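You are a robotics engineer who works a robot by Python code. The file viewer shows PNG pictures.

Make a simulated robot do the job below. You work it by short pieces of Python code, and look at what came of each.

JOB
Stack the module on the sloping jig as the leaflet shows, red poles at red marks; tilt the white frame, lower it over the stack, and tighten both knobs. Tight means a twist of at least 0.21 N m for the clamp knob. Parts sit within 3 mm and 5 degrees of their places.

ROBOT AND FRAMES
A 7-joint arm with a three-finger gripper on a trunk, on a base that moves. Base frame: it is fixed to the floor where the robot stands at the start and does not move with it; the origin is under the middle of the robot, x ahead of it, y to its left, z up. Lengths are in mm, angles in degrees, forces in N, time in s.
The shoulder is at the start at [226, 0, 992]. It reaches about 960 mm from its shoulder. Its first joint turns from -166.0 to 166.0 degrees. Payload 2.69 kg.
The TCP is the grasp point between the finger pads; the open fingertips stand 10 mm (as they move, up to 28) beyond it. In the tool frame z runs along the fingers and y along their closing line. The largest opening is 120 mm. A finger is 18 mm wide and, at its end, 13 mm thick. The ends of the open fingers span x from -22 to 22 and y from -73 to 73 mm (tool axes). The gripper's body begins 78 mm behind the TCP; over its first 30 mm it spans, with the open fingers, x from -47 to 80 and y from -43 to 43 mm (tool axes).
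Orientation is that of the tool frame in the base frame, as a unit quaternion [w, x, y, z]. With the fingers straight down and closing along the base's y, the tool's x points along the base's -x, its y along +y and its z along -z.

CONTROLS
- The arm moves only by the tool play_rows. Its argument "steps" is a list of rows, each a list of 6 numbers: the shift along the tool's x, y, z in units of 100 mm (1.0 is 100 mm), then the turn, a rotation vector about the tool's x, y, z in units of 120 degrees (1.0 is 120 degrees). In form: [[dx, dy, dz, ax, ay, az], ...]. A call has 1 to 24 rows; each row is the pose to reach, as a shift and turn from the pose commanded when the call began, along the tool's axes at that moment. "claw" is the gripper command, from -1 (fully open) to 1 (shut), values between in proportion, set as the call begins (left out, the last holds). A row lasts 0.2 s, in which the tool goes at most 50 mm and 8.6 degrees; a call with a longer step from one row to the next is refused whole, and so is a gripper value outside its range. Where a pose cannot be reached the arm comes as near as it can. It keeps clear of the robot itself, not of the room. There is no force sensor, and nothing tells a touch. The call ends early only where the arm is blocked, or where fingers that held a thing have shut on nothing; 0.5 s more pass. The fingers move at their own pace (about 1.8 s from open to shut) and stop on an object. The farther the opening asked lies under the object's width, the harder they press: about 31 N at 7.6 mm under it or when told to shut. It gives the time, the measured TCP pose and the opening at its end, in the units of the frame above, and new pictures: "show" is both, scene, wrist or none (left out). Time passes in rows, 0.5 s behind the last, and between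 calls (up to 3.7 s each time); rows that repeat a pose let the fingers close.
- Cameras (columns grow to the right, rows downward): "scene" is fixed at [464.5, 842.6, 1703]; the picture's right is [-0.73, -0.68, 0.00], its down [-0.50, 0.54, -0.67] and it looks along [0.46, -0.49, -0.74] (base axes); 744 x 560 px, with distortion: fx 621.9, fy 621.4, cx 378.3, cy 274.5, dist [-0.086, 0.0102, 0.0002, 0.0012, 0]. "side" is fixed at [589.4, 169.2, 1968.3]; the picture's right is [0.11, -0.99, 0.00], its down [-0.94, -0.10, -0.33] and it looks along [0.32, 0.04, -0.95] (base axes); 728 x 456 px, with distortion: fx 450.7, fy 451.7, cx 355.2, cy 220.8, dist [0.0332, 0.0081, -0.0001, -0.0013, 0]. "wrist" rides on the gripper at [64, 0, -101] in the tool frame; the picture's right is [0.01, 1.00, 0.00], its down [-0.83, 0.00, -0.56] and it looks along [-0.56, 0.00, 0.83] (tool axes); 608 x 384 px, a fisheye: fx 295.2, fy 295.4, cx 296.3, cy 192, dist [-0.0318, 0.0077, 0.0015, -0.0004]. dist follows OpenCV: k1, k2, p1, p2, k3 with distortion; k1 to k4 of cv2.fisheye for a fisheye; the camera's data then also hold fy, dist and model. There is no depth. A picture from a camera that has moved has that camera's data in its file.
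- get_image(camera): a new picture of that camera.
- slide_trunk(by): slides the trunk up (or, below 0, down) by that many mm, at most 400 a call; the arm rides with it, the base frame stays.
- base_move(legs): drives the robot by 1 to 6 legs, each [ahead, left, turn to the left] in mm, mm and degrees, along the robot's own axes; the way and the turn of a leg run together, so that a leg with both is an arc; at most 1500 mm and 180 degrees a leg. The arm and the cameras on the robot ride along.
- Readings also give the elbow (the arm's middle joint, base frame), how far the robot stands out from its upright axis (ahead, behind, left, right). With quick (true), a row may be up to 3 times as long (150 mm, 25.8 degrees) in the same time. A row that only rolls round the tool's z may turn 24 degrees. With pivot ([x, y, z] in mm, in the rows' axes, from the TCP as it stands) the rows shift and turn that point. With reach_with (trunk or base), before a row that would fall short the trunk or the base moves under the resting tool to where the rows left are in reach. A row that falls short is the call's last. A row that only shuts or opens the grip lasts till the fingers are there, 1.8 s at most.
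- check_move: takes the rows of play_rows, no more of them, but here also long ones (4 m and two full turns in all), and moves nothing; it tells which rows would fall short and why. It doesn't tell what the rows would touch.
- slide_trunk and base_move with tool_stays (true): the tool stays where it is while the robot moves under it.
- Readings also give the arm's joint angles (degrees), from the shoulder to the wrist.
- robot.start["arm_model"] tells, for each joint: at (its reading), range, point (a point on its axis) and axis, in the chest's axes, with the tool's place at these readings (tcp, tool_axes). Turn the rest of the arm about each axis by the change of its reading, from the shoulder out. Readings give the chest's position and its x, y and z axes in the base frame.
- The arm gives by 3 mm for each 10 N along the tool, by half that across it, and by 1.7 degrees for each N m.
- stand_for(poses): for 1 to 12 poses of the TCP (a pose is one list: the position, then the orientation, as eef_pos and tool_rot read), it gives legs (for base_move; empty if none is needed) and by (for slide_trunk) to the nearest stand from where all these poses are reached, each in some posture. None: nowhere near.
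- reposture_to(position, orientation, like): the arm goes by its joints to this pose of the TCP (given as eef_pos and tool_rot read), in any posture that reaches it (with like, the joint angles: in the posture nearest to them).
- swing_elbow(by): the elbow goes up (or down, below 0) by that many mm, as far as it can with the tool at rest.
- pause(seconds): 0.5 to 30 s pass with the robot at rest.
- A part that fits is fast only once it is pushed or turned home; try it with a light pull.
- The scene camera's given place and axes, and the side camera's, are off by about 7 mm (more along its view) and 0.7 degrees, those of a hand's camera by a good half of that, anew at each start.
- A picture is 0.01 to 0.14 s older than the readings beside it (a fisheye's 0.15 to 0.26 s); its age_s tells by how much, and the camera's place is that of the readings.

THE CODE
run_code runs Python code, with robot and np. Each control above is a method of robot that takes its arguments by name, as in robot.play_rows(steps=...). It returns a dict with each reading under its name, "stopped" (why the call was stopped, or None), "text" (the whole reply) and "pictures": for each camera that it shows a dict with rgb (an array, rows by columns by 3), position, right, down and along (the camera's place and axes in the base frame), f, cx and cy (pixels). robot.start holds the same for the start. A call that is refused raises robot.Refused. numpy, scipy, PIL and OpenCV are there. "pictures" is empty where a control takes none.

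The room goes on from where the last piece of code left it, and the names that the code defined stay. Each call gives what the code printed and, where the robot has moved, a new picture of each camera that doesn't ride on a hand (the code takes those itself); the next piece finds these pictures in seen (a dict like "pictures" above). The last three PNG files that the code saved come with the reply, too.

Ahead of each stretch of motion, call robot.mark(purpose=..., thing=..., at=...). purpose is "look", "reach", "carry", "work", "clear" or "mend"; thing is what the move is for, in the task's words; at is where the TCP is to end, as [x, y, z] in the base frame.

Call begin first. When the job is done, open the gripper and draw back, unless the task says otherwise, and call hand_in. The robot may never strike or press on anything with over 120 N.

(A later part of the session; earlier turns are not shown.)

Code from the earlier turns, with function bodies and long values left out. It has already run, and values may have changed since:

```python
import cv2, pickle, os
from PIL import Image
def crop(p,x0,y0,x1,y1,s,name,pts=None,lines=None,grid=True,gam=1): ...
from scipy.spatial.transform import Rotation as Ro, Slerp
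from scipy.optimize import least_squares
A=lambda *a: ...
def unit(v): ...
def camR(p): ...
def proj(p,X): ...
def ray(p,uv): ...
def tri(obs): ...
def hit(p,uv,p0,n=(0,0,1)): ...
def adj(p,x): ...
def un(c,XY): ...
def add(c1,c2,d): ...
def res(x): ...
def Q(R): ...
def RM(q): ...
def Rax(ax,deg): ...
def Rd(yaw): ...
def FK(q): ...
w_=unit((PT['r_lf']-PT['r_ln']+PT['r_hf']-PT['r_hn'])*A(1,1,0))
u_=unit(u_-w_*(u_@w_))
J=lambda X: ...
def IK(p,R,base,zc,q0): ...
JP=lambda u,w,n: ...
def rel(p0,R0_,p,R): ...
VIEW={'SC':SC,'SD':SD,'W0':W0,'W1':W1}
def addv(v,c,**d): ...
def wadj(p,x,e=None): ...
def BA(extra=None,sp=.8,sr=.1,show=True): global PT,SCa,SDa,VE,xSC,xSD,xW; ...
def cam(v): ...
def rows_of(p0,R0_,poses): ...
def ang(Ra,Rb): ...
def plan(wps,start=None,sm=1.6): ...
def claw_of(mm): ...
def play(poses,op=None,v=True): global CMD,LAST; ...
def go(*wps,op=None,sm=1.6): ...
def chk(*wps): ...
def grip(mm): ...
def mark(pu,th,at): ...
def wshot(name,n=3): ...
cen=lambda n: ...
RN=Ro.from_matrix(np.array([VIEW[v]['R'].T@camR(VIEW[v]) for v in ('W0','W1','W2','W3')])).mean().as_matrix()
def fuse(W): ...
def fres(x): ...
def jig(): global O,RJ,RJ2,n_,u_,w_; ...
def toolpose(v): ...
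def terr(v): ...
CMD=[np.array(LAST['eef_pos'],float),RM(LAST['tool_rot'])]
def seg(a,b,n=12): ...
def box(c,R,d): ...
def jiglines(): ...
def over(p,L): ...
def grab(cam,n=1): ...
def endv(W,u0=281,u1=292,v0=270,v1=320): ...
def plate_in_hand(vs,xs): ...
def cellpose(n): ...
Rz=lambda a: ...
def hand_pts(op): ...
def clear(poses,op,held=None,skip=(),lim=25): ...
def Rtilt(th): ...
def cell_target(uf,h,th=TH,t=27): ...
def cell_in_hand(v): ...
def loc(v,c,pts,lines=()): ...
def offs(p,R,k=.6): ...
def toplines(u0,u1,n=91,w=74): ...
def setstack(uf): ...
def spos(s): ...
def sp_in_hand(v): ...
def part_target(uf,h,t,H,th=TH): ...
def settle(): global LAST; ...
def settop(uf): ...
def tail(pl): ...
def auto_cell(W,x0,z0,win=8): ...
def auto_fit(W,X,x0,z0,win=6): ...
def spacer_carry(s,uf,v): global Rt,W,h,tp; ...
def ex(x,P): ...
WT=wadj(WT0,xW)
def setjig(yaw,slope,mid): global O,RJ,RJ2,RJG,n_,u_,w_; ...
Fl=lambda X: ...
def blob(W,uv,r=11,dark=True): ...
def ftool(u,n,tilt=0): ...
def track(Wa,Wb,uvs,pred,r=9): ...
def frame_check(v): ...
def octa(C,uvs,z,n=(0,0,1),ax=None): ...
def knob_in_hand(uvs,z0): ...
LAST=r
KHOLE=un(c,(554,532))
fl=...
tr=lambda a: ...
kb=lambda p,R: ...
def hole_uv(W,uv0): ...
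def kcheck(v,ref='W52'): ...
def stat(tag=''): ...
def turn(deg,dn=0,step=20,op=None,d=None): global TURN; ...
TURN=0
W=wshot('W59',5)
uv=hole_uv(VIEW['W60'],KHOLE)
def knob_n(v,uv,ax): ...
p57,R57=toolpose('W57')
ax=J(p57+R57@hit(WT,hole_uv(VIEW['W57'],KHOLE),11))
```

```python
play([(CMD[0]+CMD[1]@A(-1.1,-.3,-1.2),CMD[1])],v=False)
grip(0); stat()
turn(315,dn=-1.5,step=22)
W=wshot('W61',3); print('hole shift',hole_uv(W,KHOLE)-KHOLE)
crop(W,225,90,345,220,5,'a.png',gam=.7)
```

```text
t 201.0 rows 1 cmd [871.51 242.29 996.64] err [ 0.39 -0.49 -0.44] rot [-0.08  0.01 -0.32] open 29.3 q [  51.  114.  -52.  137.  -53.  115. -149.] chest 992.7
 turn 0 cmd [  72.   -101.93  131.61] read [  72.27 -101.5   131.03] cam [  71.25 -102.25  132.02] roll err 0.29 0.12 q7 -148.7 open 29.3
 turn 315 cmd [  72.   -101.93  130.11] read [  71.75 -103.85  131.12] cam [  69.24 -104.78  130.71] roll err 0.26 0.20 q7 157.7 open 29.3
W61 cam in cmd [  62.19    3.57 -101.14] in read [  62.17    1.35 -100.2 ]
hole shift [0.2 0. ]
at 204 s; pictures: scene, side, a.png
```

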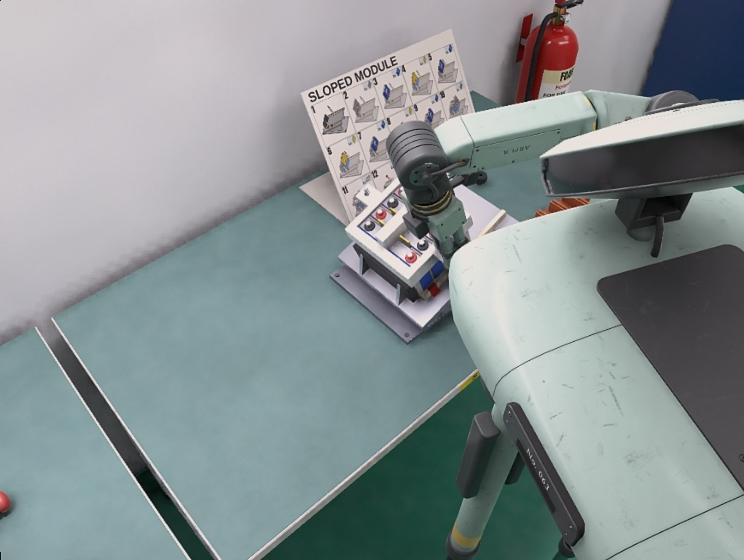

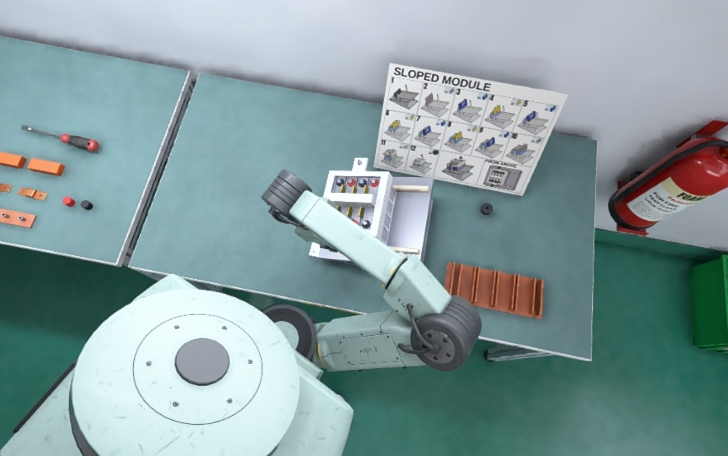

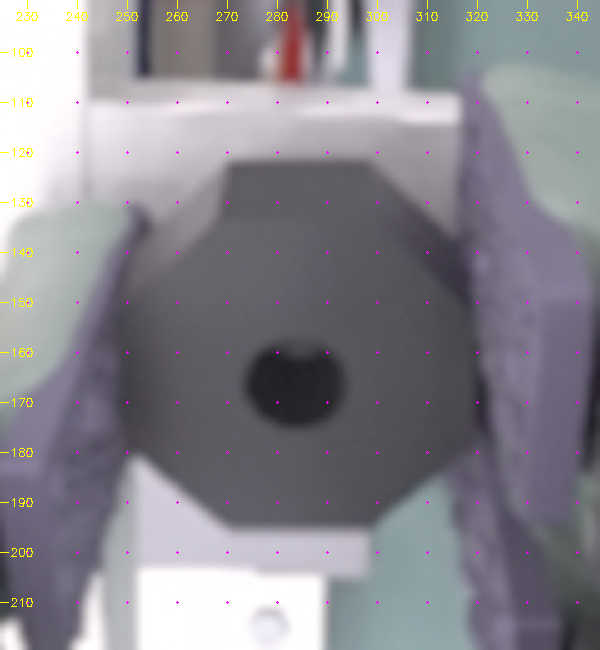

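```python
grip(40); turn(-315,step=23,d=-w_*.3); grip(0); stat()
p,R=kcheck('W62'); knob_n('W62',hole_uv(VIEW['W62'],KHOLE),ax)
Image.fromarray(np.hstack([crop(VIEW['W62'],225,70,345,240,5,None,gam=.7),crop(VIEW['W40'],484,0,520,34,25,None,gam=.6,grid=False)])).save('a.png')
```

```text
t 205.2 rows 1 cmd [871.47 241.75 995.24] err [0.63 1.15 0.06] rot [-0.03 -0.21 -0.38] open 40.4 q [ 60. 124. -53. 137. -51. 105. 158.] chest 992.3
 turn 0 cmd [  72.   -102.23  130.11] read [  71.55 -100.83  130.13] cam [  70.63 -102.23  131.13] roll err 0.13 0.13 q7 -148.9 open 40.4
t 209.2 rows 1 cmd [871.17 241.77 995.24] err [ 1.03  0.83 -0.24] rot [ 0.15 -0.23 -0.05] open 29.1 q [  51.  114.  -52.  137.  -53.  115. -149.] chest 993.0
 turn 0 cmd [  72.   -102.23  130.11] read [  71.07 -101.27  130.2 ] cam [  70.2  -102.62  131.16] roll err 0.13 0.09 q7 -148.9 open 29.1
W62 cam in cmd [  63.89    2.12 -101.57] in read [  64.78    1.89 -101.75]
res [0.0, 2.5, 0.3, 0.1, -0.8, -0.2, 0.2, -0.9, 0.2, -0.1, -0.1, 1.5, 0.4, 0.4, 0.3, -0.5, -2.0, -1.1]
W62 tool-cmd [ 0.2   0.73 -0.55] [ 0.14 -0.04 -0.04]
tool in jig [  71.12 -102.09  129.86]
knob bottom [  70.38 -101.91   98.56] hole shift [ 0.  -0.8]
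W62 knob top n [120.35] [-0.04 -0.  ] in tool [0.65 0.45 9.51]
at 209 s; pictures: scene, side, a.png
```

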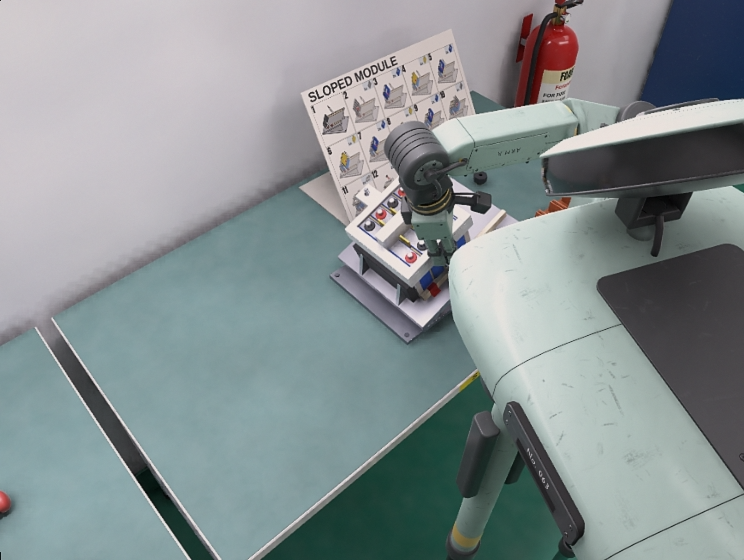

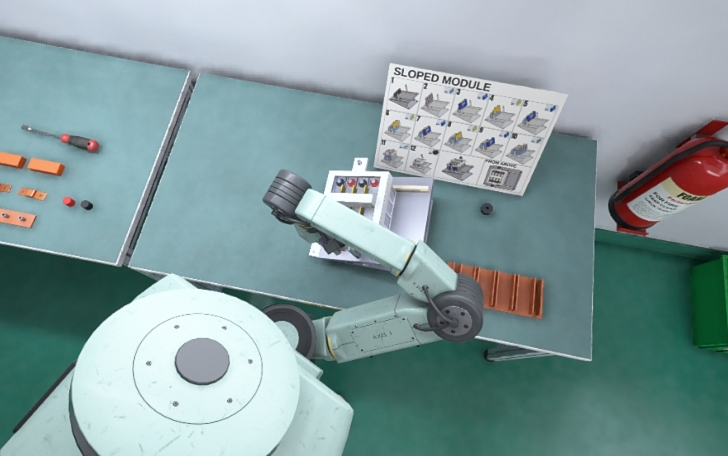

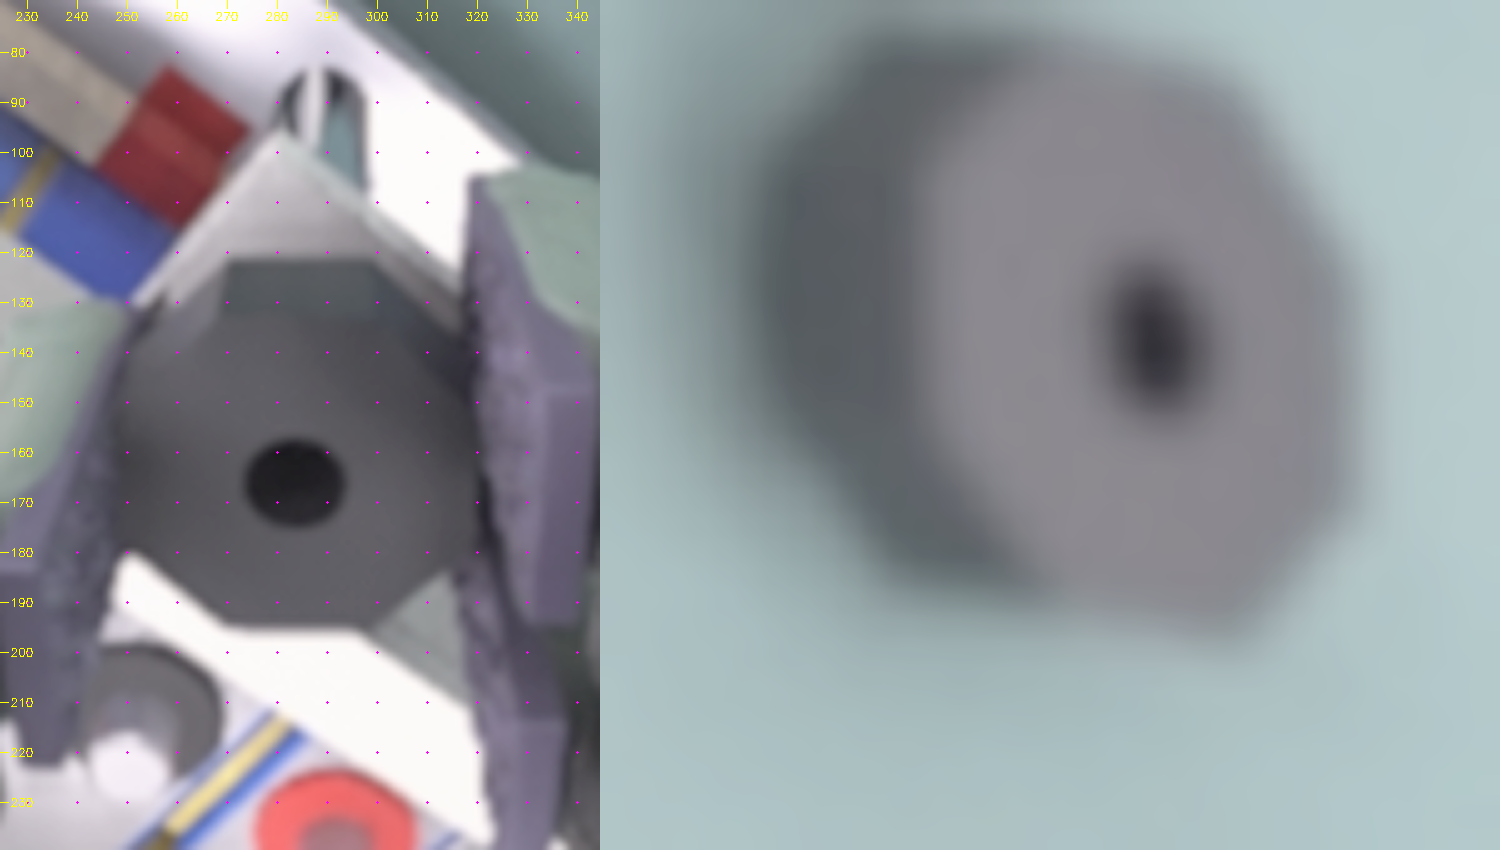

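```python
def kang(W):
    """knob's turn in the fingers, from its lower edge in the picture"""
    out=[]
    for u in range(273,296,2):
        col=W['rgb'][186:208,u].astype(float).mean(1); d=np.diff(col); i=np.abs(d).argmax(); k=np.arange(max(0,i-2),min(len(d),i+3)); out.append(hit(WT,(u,186.5+(k*np.abs(d[k])).sum()/np.abs(d[k]).sum()),10.)[:2])
    out=np.array(out); f=np.polyfit(out[:,1],out[:,0],1); return round(-np.degrees(np.arctan(f[0])),1),round(f[1],1)
print([kang(VIEW[v]) for v in('W51','W57','W59','W60','W61','W62')])
turn(315,dn=-1.1,step=22,d=-w_*.5)
W=wshot('W63',3); print('hole shift',hole_uv(W,KHOLE)-KHOLE,kang(W))
crop(W,225,90,345,220,4,'a.png',gam=.7)
```

```text
[(np.float64(0.9), np.float64(-15.0)), (np.float64(0.5), np.float64(-14.8)), (np.float64(-0.3), np.float64(-15.2)), (np.float64(-0.2), np.float64(-17.8)), (np.float64(-6.0), np.float64(-15.6)), (np.float64(0.7), np.float64(-15.2))]
 turn 315 cmd [  72.   -102.73  129.01] read [  70.46 -102.09  129.26] cam [  68.05 -103.01  129.23] roll err 0.33 0.23 q7 157.7 open 29.1
W63 cam in cmd [  60.75    1.23 -100.79] in read [  62.21    1.4  -100.63]
hole shift [0.2 1. ] (np.float64(0.3), np.float64(-15.4))
at 213 s; pictures: scene, side, a.png
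```

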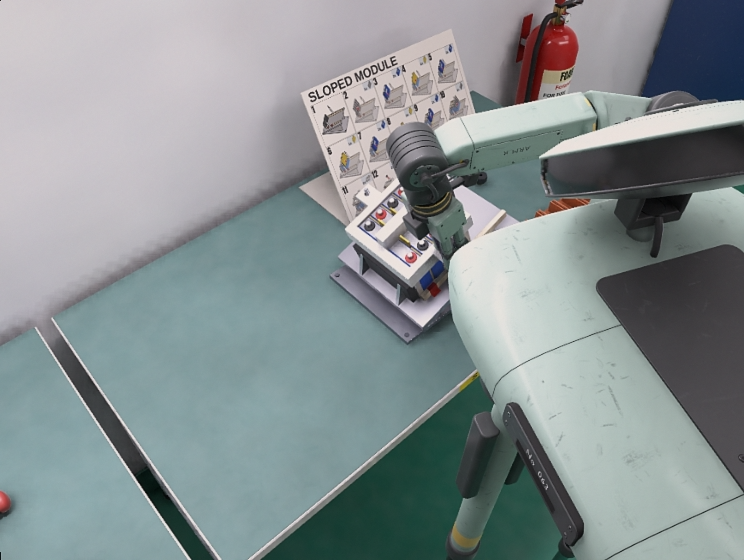

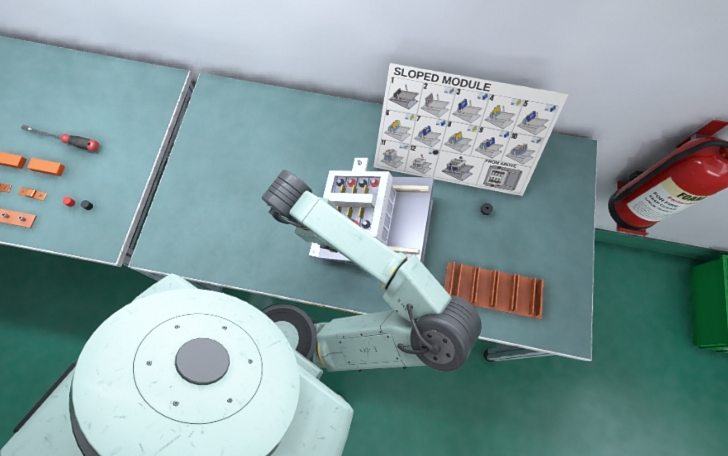

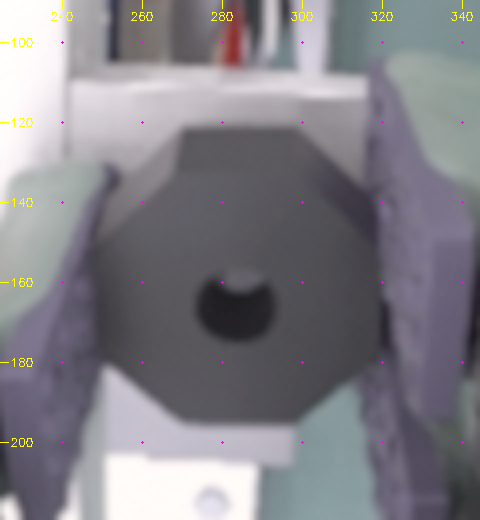

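```python
def rollerr():
    R=RM(LAST['tool_rot']); W=grab('wrist',1); R2=camR(W)@RN.T
    return np.mean([np.degrees(Ro.from_matrix(CMD[1].T@X).as_rotvec())[2] for X in(R,R2)])
def feel(parts,step=21):
    o0=LAST['opening']
    for a in parts:
        turn(a,dn=-1.25*a/360,step=step); W=grab('wrist',3); k=kang(W); print('   knob in fingers',k)
        if rollerr()<-.2 or LAST['opening']>o0+.25: print('RESISTANCE'); crop(W,225,90,345,220,5,'a.png',gam=.7); return True
    crop(W,225,90,345,220,5,'a.png',gam=.7); return False
grip(40); turn(-315,step=23); grip(0); stat()
p,R=kcheck('W64'); knob_n('W64',hole_uv(VIEW['W64'],KHOLE),ax)
feel([126,105,84])
```

```text
t 213.4 rows 1 cmd [870.64 241.42 994.22] err [ 1.66 -0.12 -1.12] rot [ 0.08 -0.12 -0.31] open 39.8 q [ 60. 124. -53. 137. -51. 105. 158.] chest 992.6
 turn 0 cmd [  72.   -102.73  129.01] read [  71.99 -102.37  128.99] cam [  71.11 -103.23  129.02] roll err 0.09 0.06 q7 -148.9 open 39.8
t 217.4 rows 1 cmd [870.64 241.42 994.22] err [ 0.06  0.28 -0.02] rot [ 0.13 -0.23 -0.02] open 29.4 q [  51.  114.  -52.  137.  -53.  115. -149.] chest 993.7
 turn 0 cmd [  72.   -102.73  129.01] read [  71.73 -102.69  129.09] cam [  70.92 -103.49  129.07] roll err 0.09 0.04 q7 -148.9 open 29.4
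W64 cam in cmd [  64.67    1.79 -100.55] in read [  64.46    1.47 -100.74]
res [-0.0, 2.3, 0.1, -0.0, -0.6, -0.7, 0.2, -0.1, 0.1, -0.0, -0.1, 1.9, 0.4, 0.5, 0.8, -0.9, -2.1, -0.9]
W64 tool-cmd [-0.62  0.14 -0.23] [ 0.16 -0.12 -0.03]
tool in jig [  71.83 -103.36  128.83]
knob bottom [  71.08 -103.15   97.53] hole shift [0.  1.2]
W64 knob top n [118.46] [-0.55 -0.04] in tool [-0.78  0.19 10.38]
 turn 126 cmd [  72.   -102.73  128.57] read [  72.05 -103.78  129.4 ] cam [  70.77 -104.05  128.38] roll err 0.28 0.44 q7 -29.8 open 29.4
   knob in fingers (np.float64(0.3), np.float64(-16.3))
 turn 231 cmd [  72.   -102.73  128.21] read [  73.31 -103.37  128.59] cam [  71.61 -104.41  128.66] roll err 0.29 0.33 q7 75.1 open 29.4
   knob in fingers (np.float64(-0.1), np.float64(-16.3))
 turn 315 cmd [  72.   -102.73  127.91] read [  71.9  -102.86  128.38] cam [  71.15 -102.92  129.92] roll err 0.17 0.24 q7 157.5 open 29.4
   knob in fingers (np.float64(-0.3), np.float64(-15.8))
at 222 s; pictures: scene, side, a.png
```

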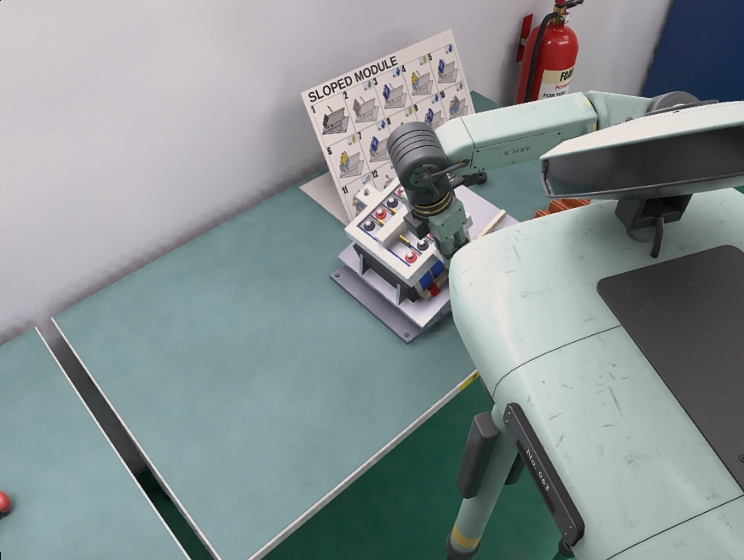

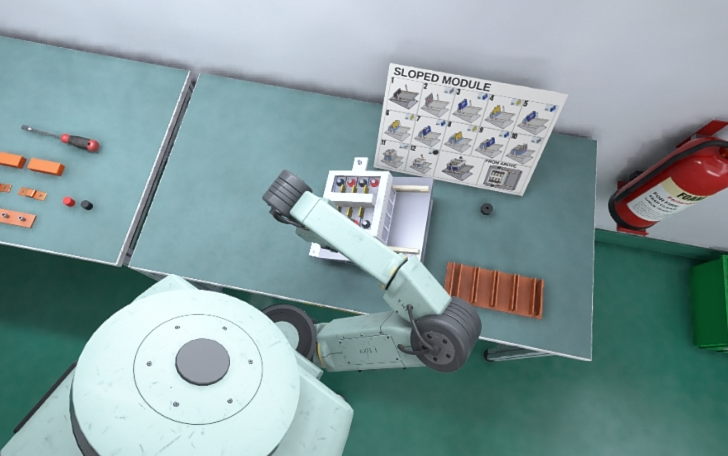

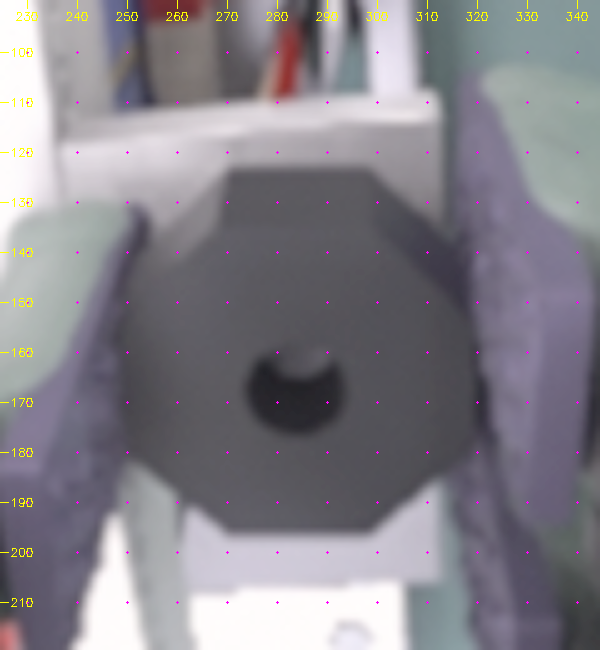

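```python
grip(40); turn(-315,step=23,dn=.3); grip(0); stat()
p,R=kcheck('W65'); knob_n('W65',hole_uv(VIEW['W65'],KHOLE),ax); print(kang(VIEW['W65']))
feel([63,63,63,63,63])
```

```text
t 222.6 rows 1 cmd [870.61 241.02 993.2 ] err [1.49 0.18 0.3 ] rot [-0.12 -0.55 -0.06] open 40.6 q [ 60. 124. -52. 137. -51. 104. 157.] chest 992.1
 turn 0 cmd [  72.   -102.73  128.21] read [  70.44 -102.88  129.05] cam [  71.23 -104.33  129.15] roll err 0.20 0.18 q7 -148.4 open 41.0
t 226.6 rows 1 cmd [870.62 241.13 993.48] err [-0.52 -0.13  0.62] rot [-0.13 -0.21 -0.13] open 29.2 q [  51.  114.  -52.  137.  -53.  115. -149.] chest 993.8
 turn 0 cmd [  72.   -102.73  128.21] read [  72.39 -103.24  128.73] cam [  71.09 -102.95  128.8 ] roll err 0.20 0.15 q7 -148.6 open 29.2
W65 cam in cmd [  64.2     1.92 -101.18] in read [  63.49    1.34 -100.72]
res [-0.4, 2.8, 0.5, -0.2, -0.6, -0.9, 0.2, 0.1, 0.4, 0.1, -0.1, 2.1, 0.0, 0.4, 0.8, -0.9, -1.6, -0.8]
W65 tool-cmd [-0.51  0.54  0.08] [-0.1  -0.26 -0.01]
tool in jig [  71.57 -103.28  128.47]
knob bottom [  70.95 -102.98   97.17] hole shift [-0.4  0.4]
W65 knob top n [117.8] [-0.36 -0.03] in tool [-0.55  0.09 10.67]
(np.float64(8.8), np.float64(-15.6))
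 turn 63 cmd [  72.   -102.73  127.99] read [  72.96 -102.22  129.59] cam [  70.81 -104.04  129.6 ] roll err 0.18 0.21 q7 -93.3 open 29.2
   knob in fingers (np.float64(13.1), np.float64(-15.6))
 turn 126 cmd [  72.   -102.73  127.78] read [  73.22 -102.8   129.59] cam [  71.23 -103.49  130.04] roll err -0.32 -0.29 q7 -30.0 open 29.2
   knob in fingers (np.float64(-0.9), np.float64(-15.4))
RESISTANCE
at 229 s; pictures: scene, side, a.png
```

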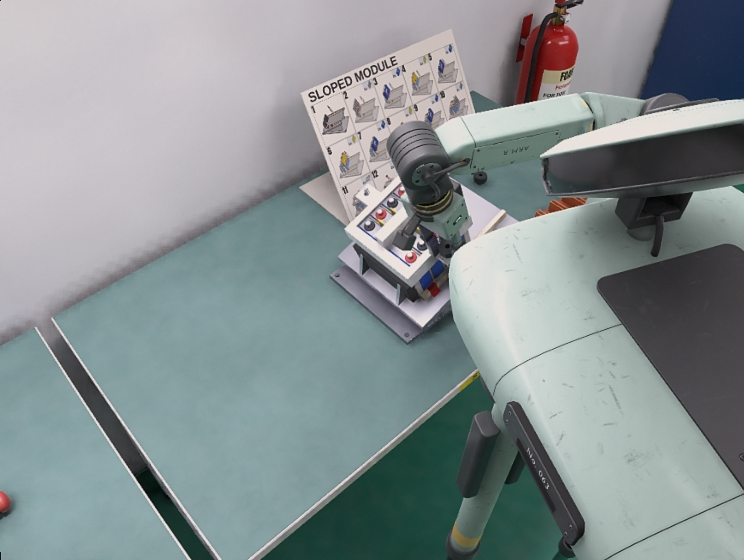

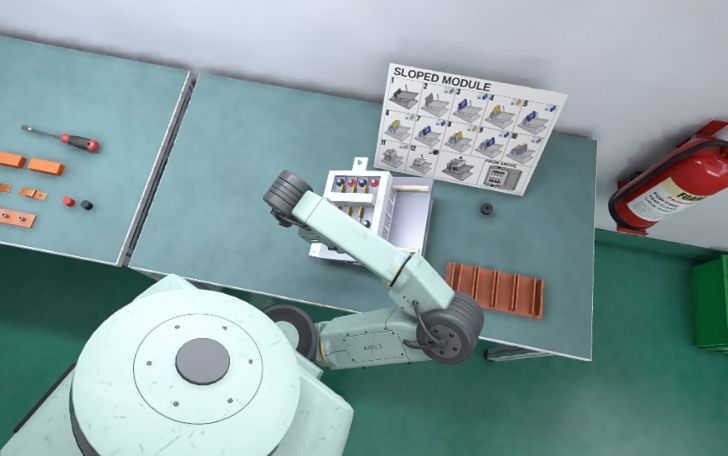

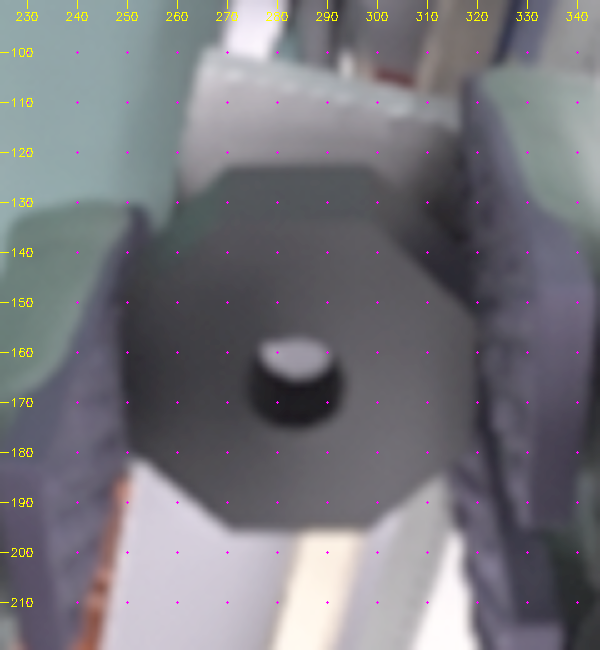

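```python
def kang(W):
    out=[]
    for u in range(273,296,2):
        col=W['rgb'][186:208,u].astype(float).max(1); d=np.diff(col); i=np.argmax(d>.45*d.max()); i=i+d[i:i+3].argmax(); k=np.arange(max(0,i-2),min(len(d),i+3)); out.append(hit(WT,(u,186.5+(k*np.abs(d[k])).sum()/np.abs(d[k]).sum()),10.)[:2])
    out=np.array(out); f=np.polyfit(out[:,1],out[:,0],1); return float(round(-np.degrees(np.arctan(f[0])),1)),float(round(f[1],1))
turn(15,step=8); W=grab('wrist',3); print(kang(W)); crop(W,225,90,345,220,5,'a.png',gam=.7)
```

```text
turn 141 cmd [  72.   -102.73  127.78] read [  73.23 -103.    129.58] cam [  73.42 -106.14  129.6 ] roll err -0.28 -0.31 q7 -15.5 open 29.2
(1.1, -15.3)
at 229 s; pictures: scene, side, a.png
```

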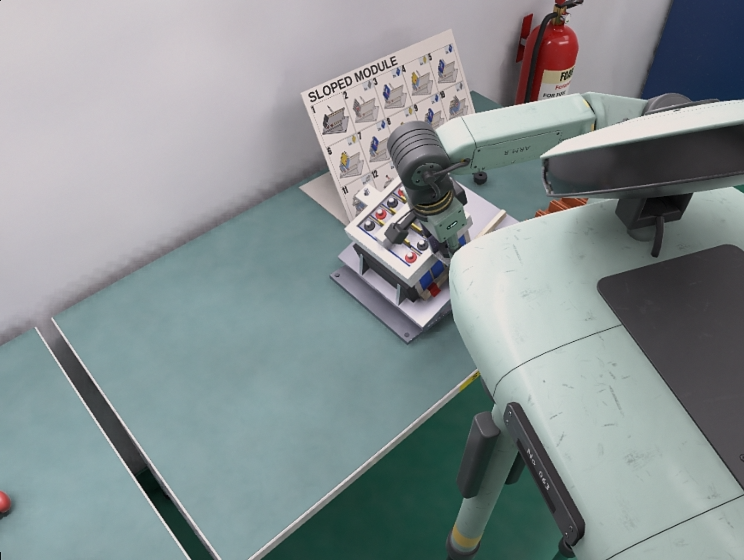

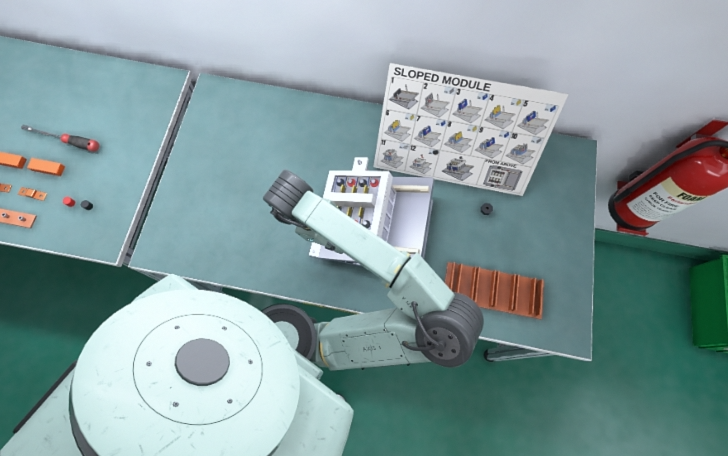

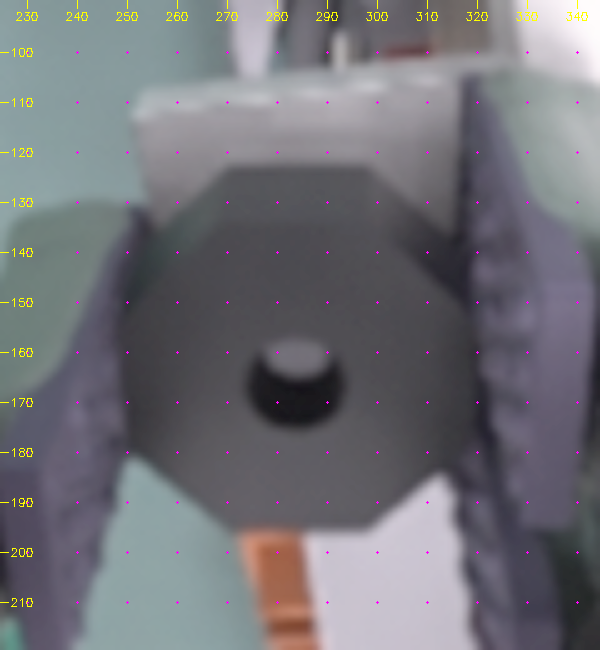

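```python
turn(30,step=10); W=grab('wrist',3); print(kang(W)); crop(W,225,90,345,220,5,'a.png',gam=.7)
```

```text
turn 171 cmd [  72.   -102.73  127.78] read [  73.03 -103.31  129.55] cam [  70.99 -105.09  130.15] roll err -0.39 -0.38 q7 15.0 open 29.2
(-1.4, -15.5)
at 230 s; pictures: scene, side, a.png
```

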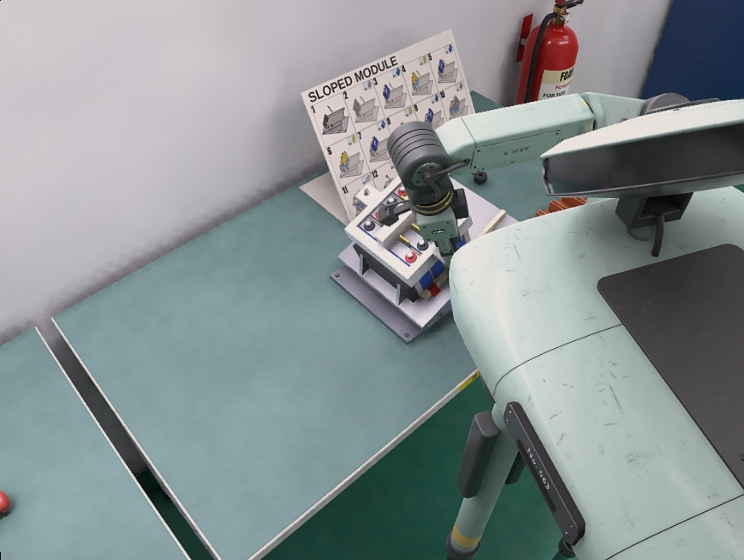

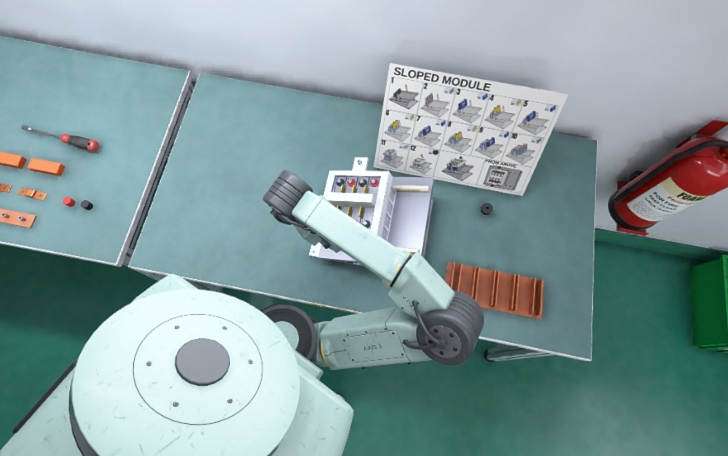

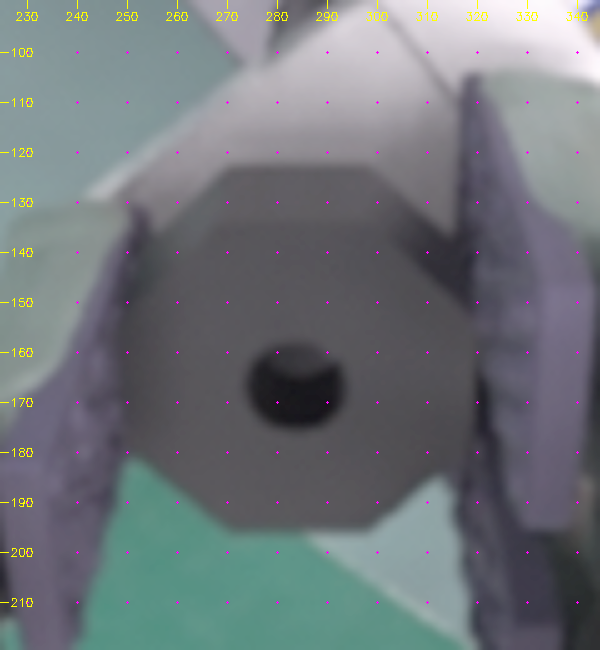

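```python
import inspect
print(TURN, J(CMD[0]))
print(LAST['text'])
```

```text
171 [  72.   -102.73  127.78]
t: 230.5
eef_pos: [870.0, 240.7, 995.1]
tool_rot: [0.163, 0.908, 0.376, -0.083]
opening: 29.2
joint angles: [58.0, 121.5, -52.6, 137.3, -51.6, 107.3, 15.0]
elbow: [682.3, 17.5, 1199.0]
joints allow a turn about the tool's z of: [150.0, -190.0]
trunk travel left (down, up): [-570.0, 43.0]
robot x, y, heading: [435.9, 419.2, -28.4]
stands out: [504.0, 306.0, 306.0, 306.0]
chest position: [545.7, 359.7, 994.6]
chest axes: [[0.8817, -0.4719, 0.0004], [0.4719, 0.8817, 0.0004], [-0.0005, -0.0002, 1.0]]
at 230 s; pictures: none, as the robot has not moved
```

```python
W=grab('wrist',3); Image.fromarray(cv2.resize(W['rgb'],None,fx=2,fy=2,interpolation=cv2.INTER_CUBIC)).save('a.png'); print(kang(W))
crop(W,225,90,345,220,5,'b.png',gam=.7)
S=grab('scene',3); Image.fromarray(S['rgb']).save('c.png')
```

```text
(-1.4, -15.5)
at 230 s; pictures: a.png, b.png, c.png
```

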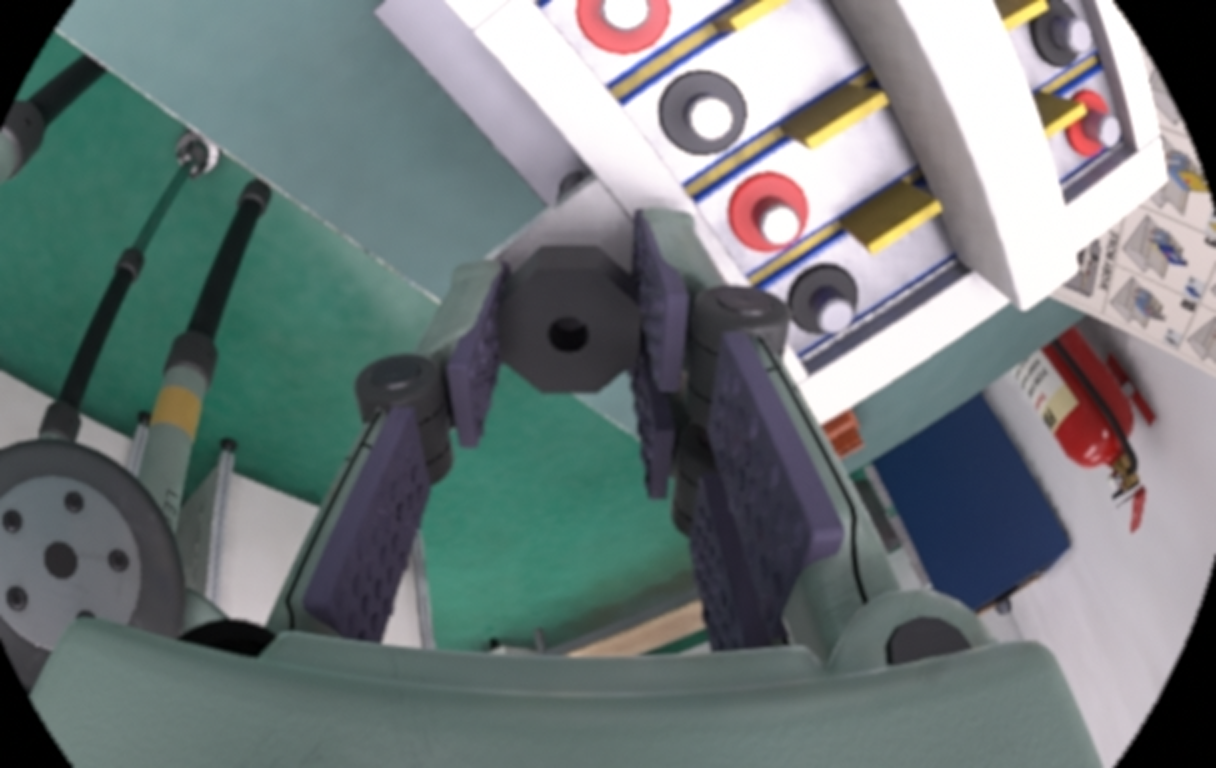

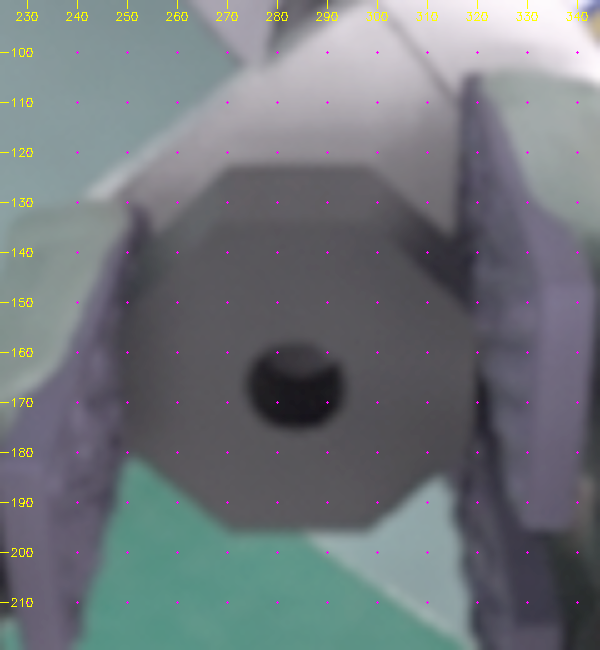

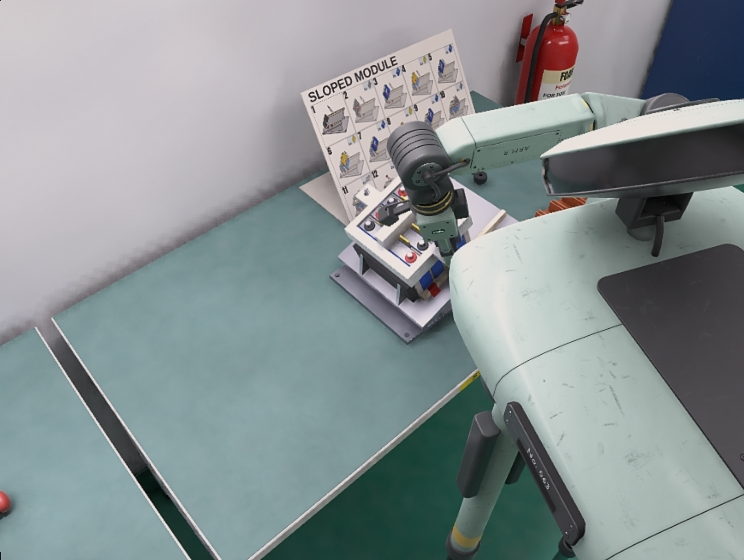

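```python
mark('work','clamp knob (near stud)',CMD[0])
turn(42,dn=-0.1,step=14); W=grab('wrist',3); print(kang(W)); crop(W,225,90,345,220,5,'a.png',gam=.7)
```

```text
turn 213 cmd [  72.   -102.73  127.68] read [  72.58 -104.14  129.3 ] cam [  71.09 -105.12  129.72] roll err -0.30 -0.20 q7 56.8 open 29.2
(0.3, -15.5)
at 232 s; pictures: scene, side, a.png
```

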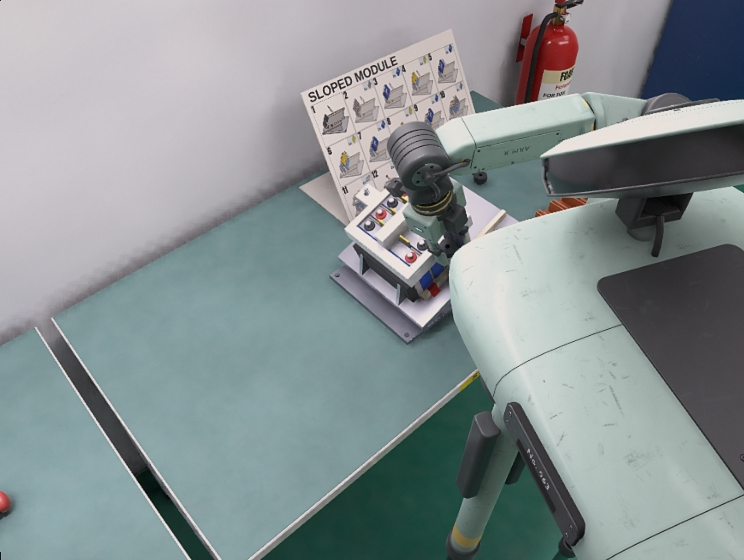

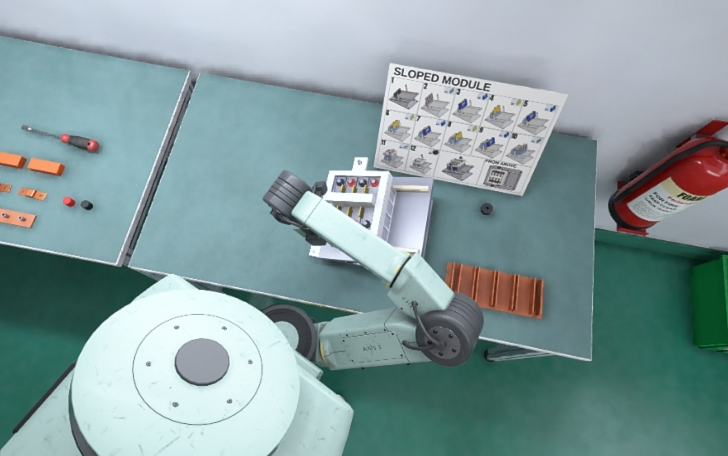

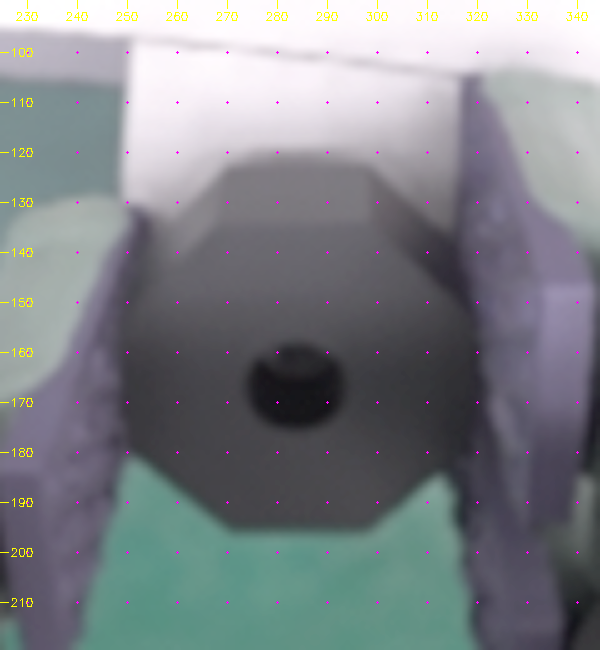

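```python
def feel2(parts,step=21,lim=-.7):
    o0=LAST['opening']
    for a in parts:
        turn(a,dn=-1.25*a/360*.5,step=step); W=grab('wrist',3); k=kang(W); print('   knob in fingers',k)
        if rollerr()<lim or LAST['opening']>o0+.25: print('RESISTANCE'); crop(W,225,90,345,220,5,'a.png',gam=.7); return True
    crop(W,225,90,345,220,5,'a.png',gam=.7); return False
feel2([50,52],step=18)
```

```text
turn 263 cmd [  72.   -102.73  127.59] read [  72.   -104.08  129.21] cam [  70.27 -103.82  127.88] roll err -0.12 -0.08 q7 107.3 open 29.2
   knob in fingers (-0.4, -15.5)
 turn 315 cmd [  72.   -102.73  127.5 ] read [  71.78 -102.59  128.97] cam [  70.27 -104.21  129.1 ] roll err -0.13 -0.27 q7 157.1 open 29.2
   knob in fingers (0.5, -15.2)
at 234 s; pictures: scene, side, a.png
```

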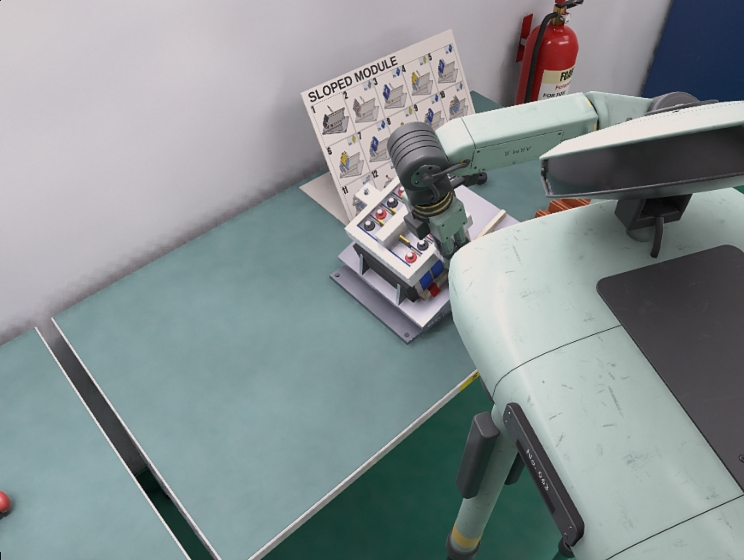

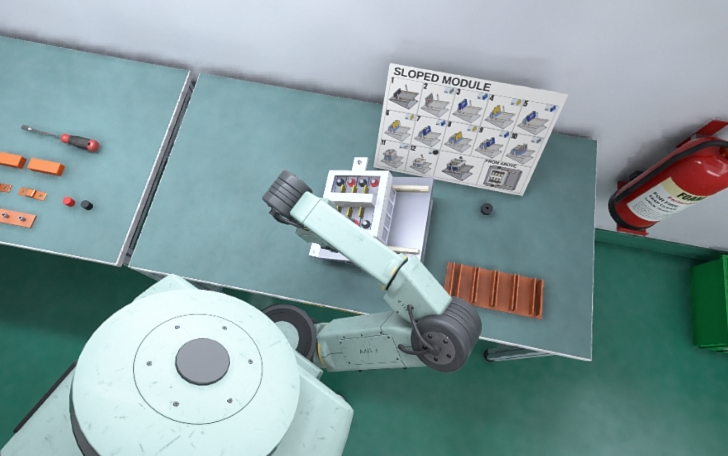

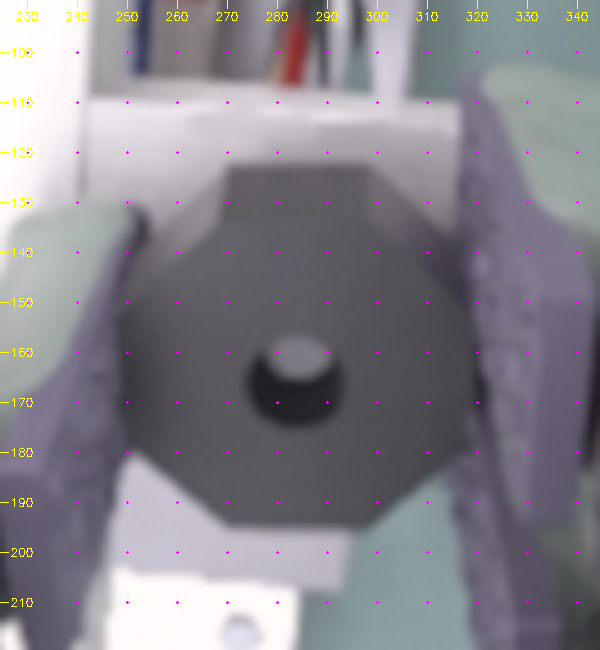

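```python
mark('work','clamp knob (near stud)',CMD[0])
grip(40); stat('open'); turn(-315,step=23); W=wshot('W66',5); fuse(W); crop(W,225,90,345,220,5,'b.png',gam=.7)
grip(0); stat('shut')
feel2([63,63,63,63,63],step=21,lim=-.55)
```

```text
t 235.0 rows 1 cmd [870.6  240.87 992.81] err [-0.7   0.23  0.69] rot [ 0.03 -0.39 -0.02] open 40.6 q [ 60. 124. -52. 137. -51. 104. 157.] chest 991.7
open turn 315 cmd [  72.   -102.73  127.5 ] read [  72.09 -103.44  128.2 ] cam [  70.67 -102.03  129.26] roll err 0.16 0.16 q7 157.3 open 40.6
 turn 0 cmd [  72.   -102.73  127.5 ] read [  72.33 -103.93  128.43] cam [  71.77 -102.78  129.5 ] roll err -0.06 -0.07 q7 -149.0 open 40.6
W66 cam in cmd [  64.02    1.19 -102.9 ] in read [  63.06    0.01 -101.86]
t 239.2 rows 1 cmd [870.6  240.87 992.81] err [-0.9   0.33  0.99] rot [-0.35 -0.3  -0.22] open 29.2 q [  51.  114.  -52.  137.  -53.  115. -149.] chest 991.7
shut turn 0 cmd [  72.   -102.73  127.5 ] read [  72.12 -103.65  128.51] cam [  70.99 -102.75  128.75] roll err 0.32 0.21 q7 -148.8 open 29.2
 turn 63 cmd [  72.   -102.73  127.39] read [  73.51 -102.44  128.19] cam [  72.44 -104.26  130.21] roll err -0.41 -0.33 q7 -93.7 open 29.9
   knob in fingers (3.7, -15.1)
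RESISTANCE
at 240 s; pictures: scene, side, b.png, a.png
```

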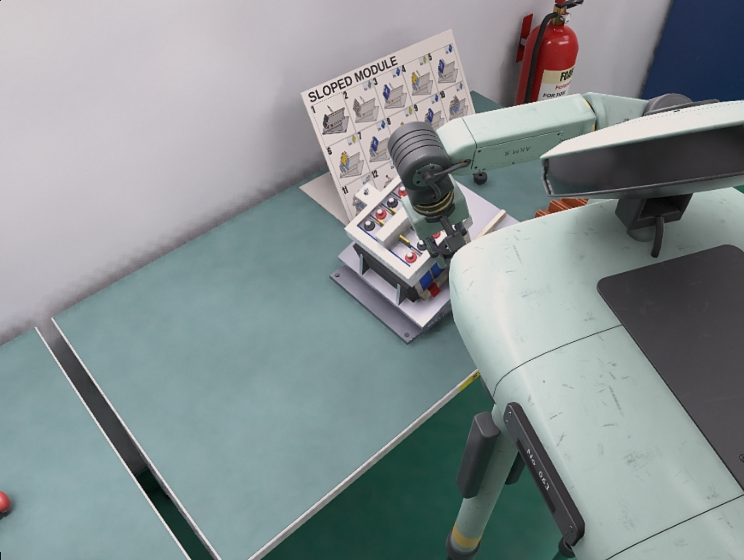

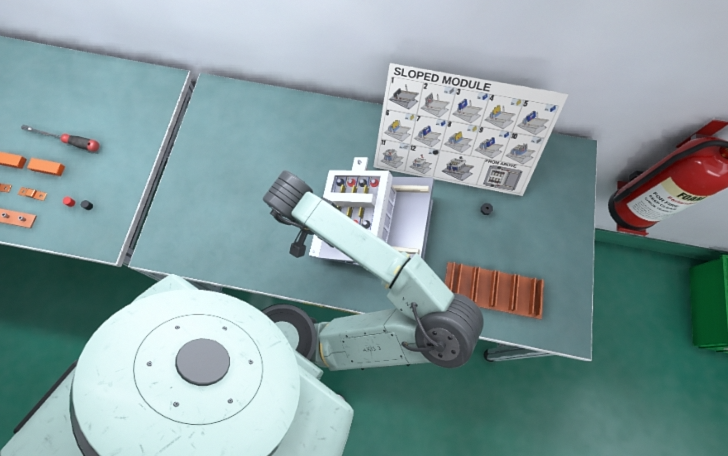

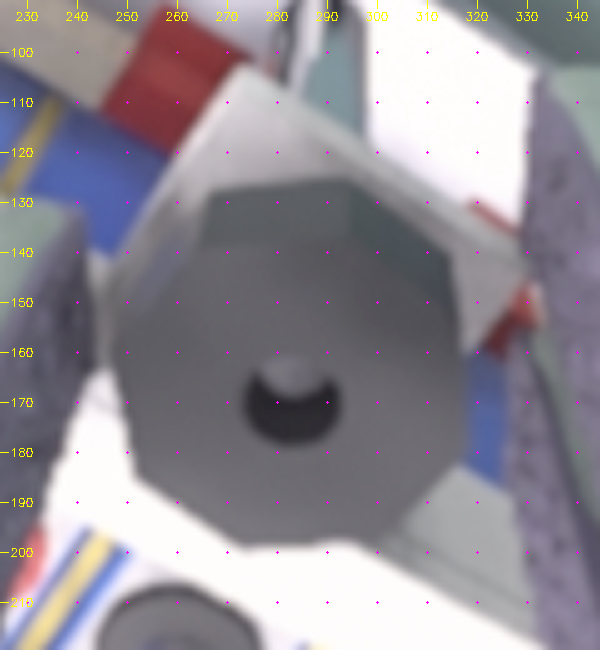

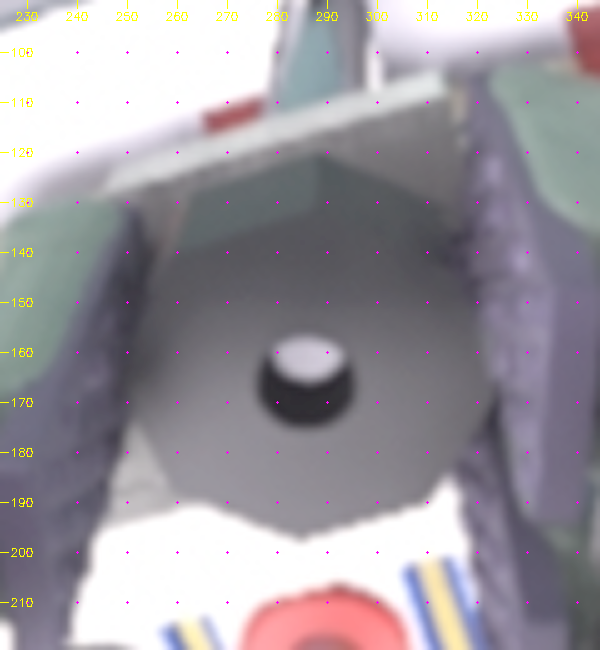

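```python
W=wshot('W67',5); fuse(W); print(W.get('age_s')); crop(W,225,90,345,220,7,'a.png',gam=.7); stat()
Image.fromarray(cv2.resize(W['rgb'],None,fx=2,fy=2,interpolation=cv2.INTER_CUBIC)).save('b.png')
```

```text
W67 cam in cmd [  65.93   -1.28 -103.37] in read [  66.4     0.73 -102.81]
0.251
 turn 63 cmd [  72.   -102.73  127.39] read [  73.51 -102.44  128.19] cam [  72.44 -104.26  130.21] roll err -0.41 -0.33 q7 -93.7 open 29.9
at 240 s; pictures: a.png, b.png
```

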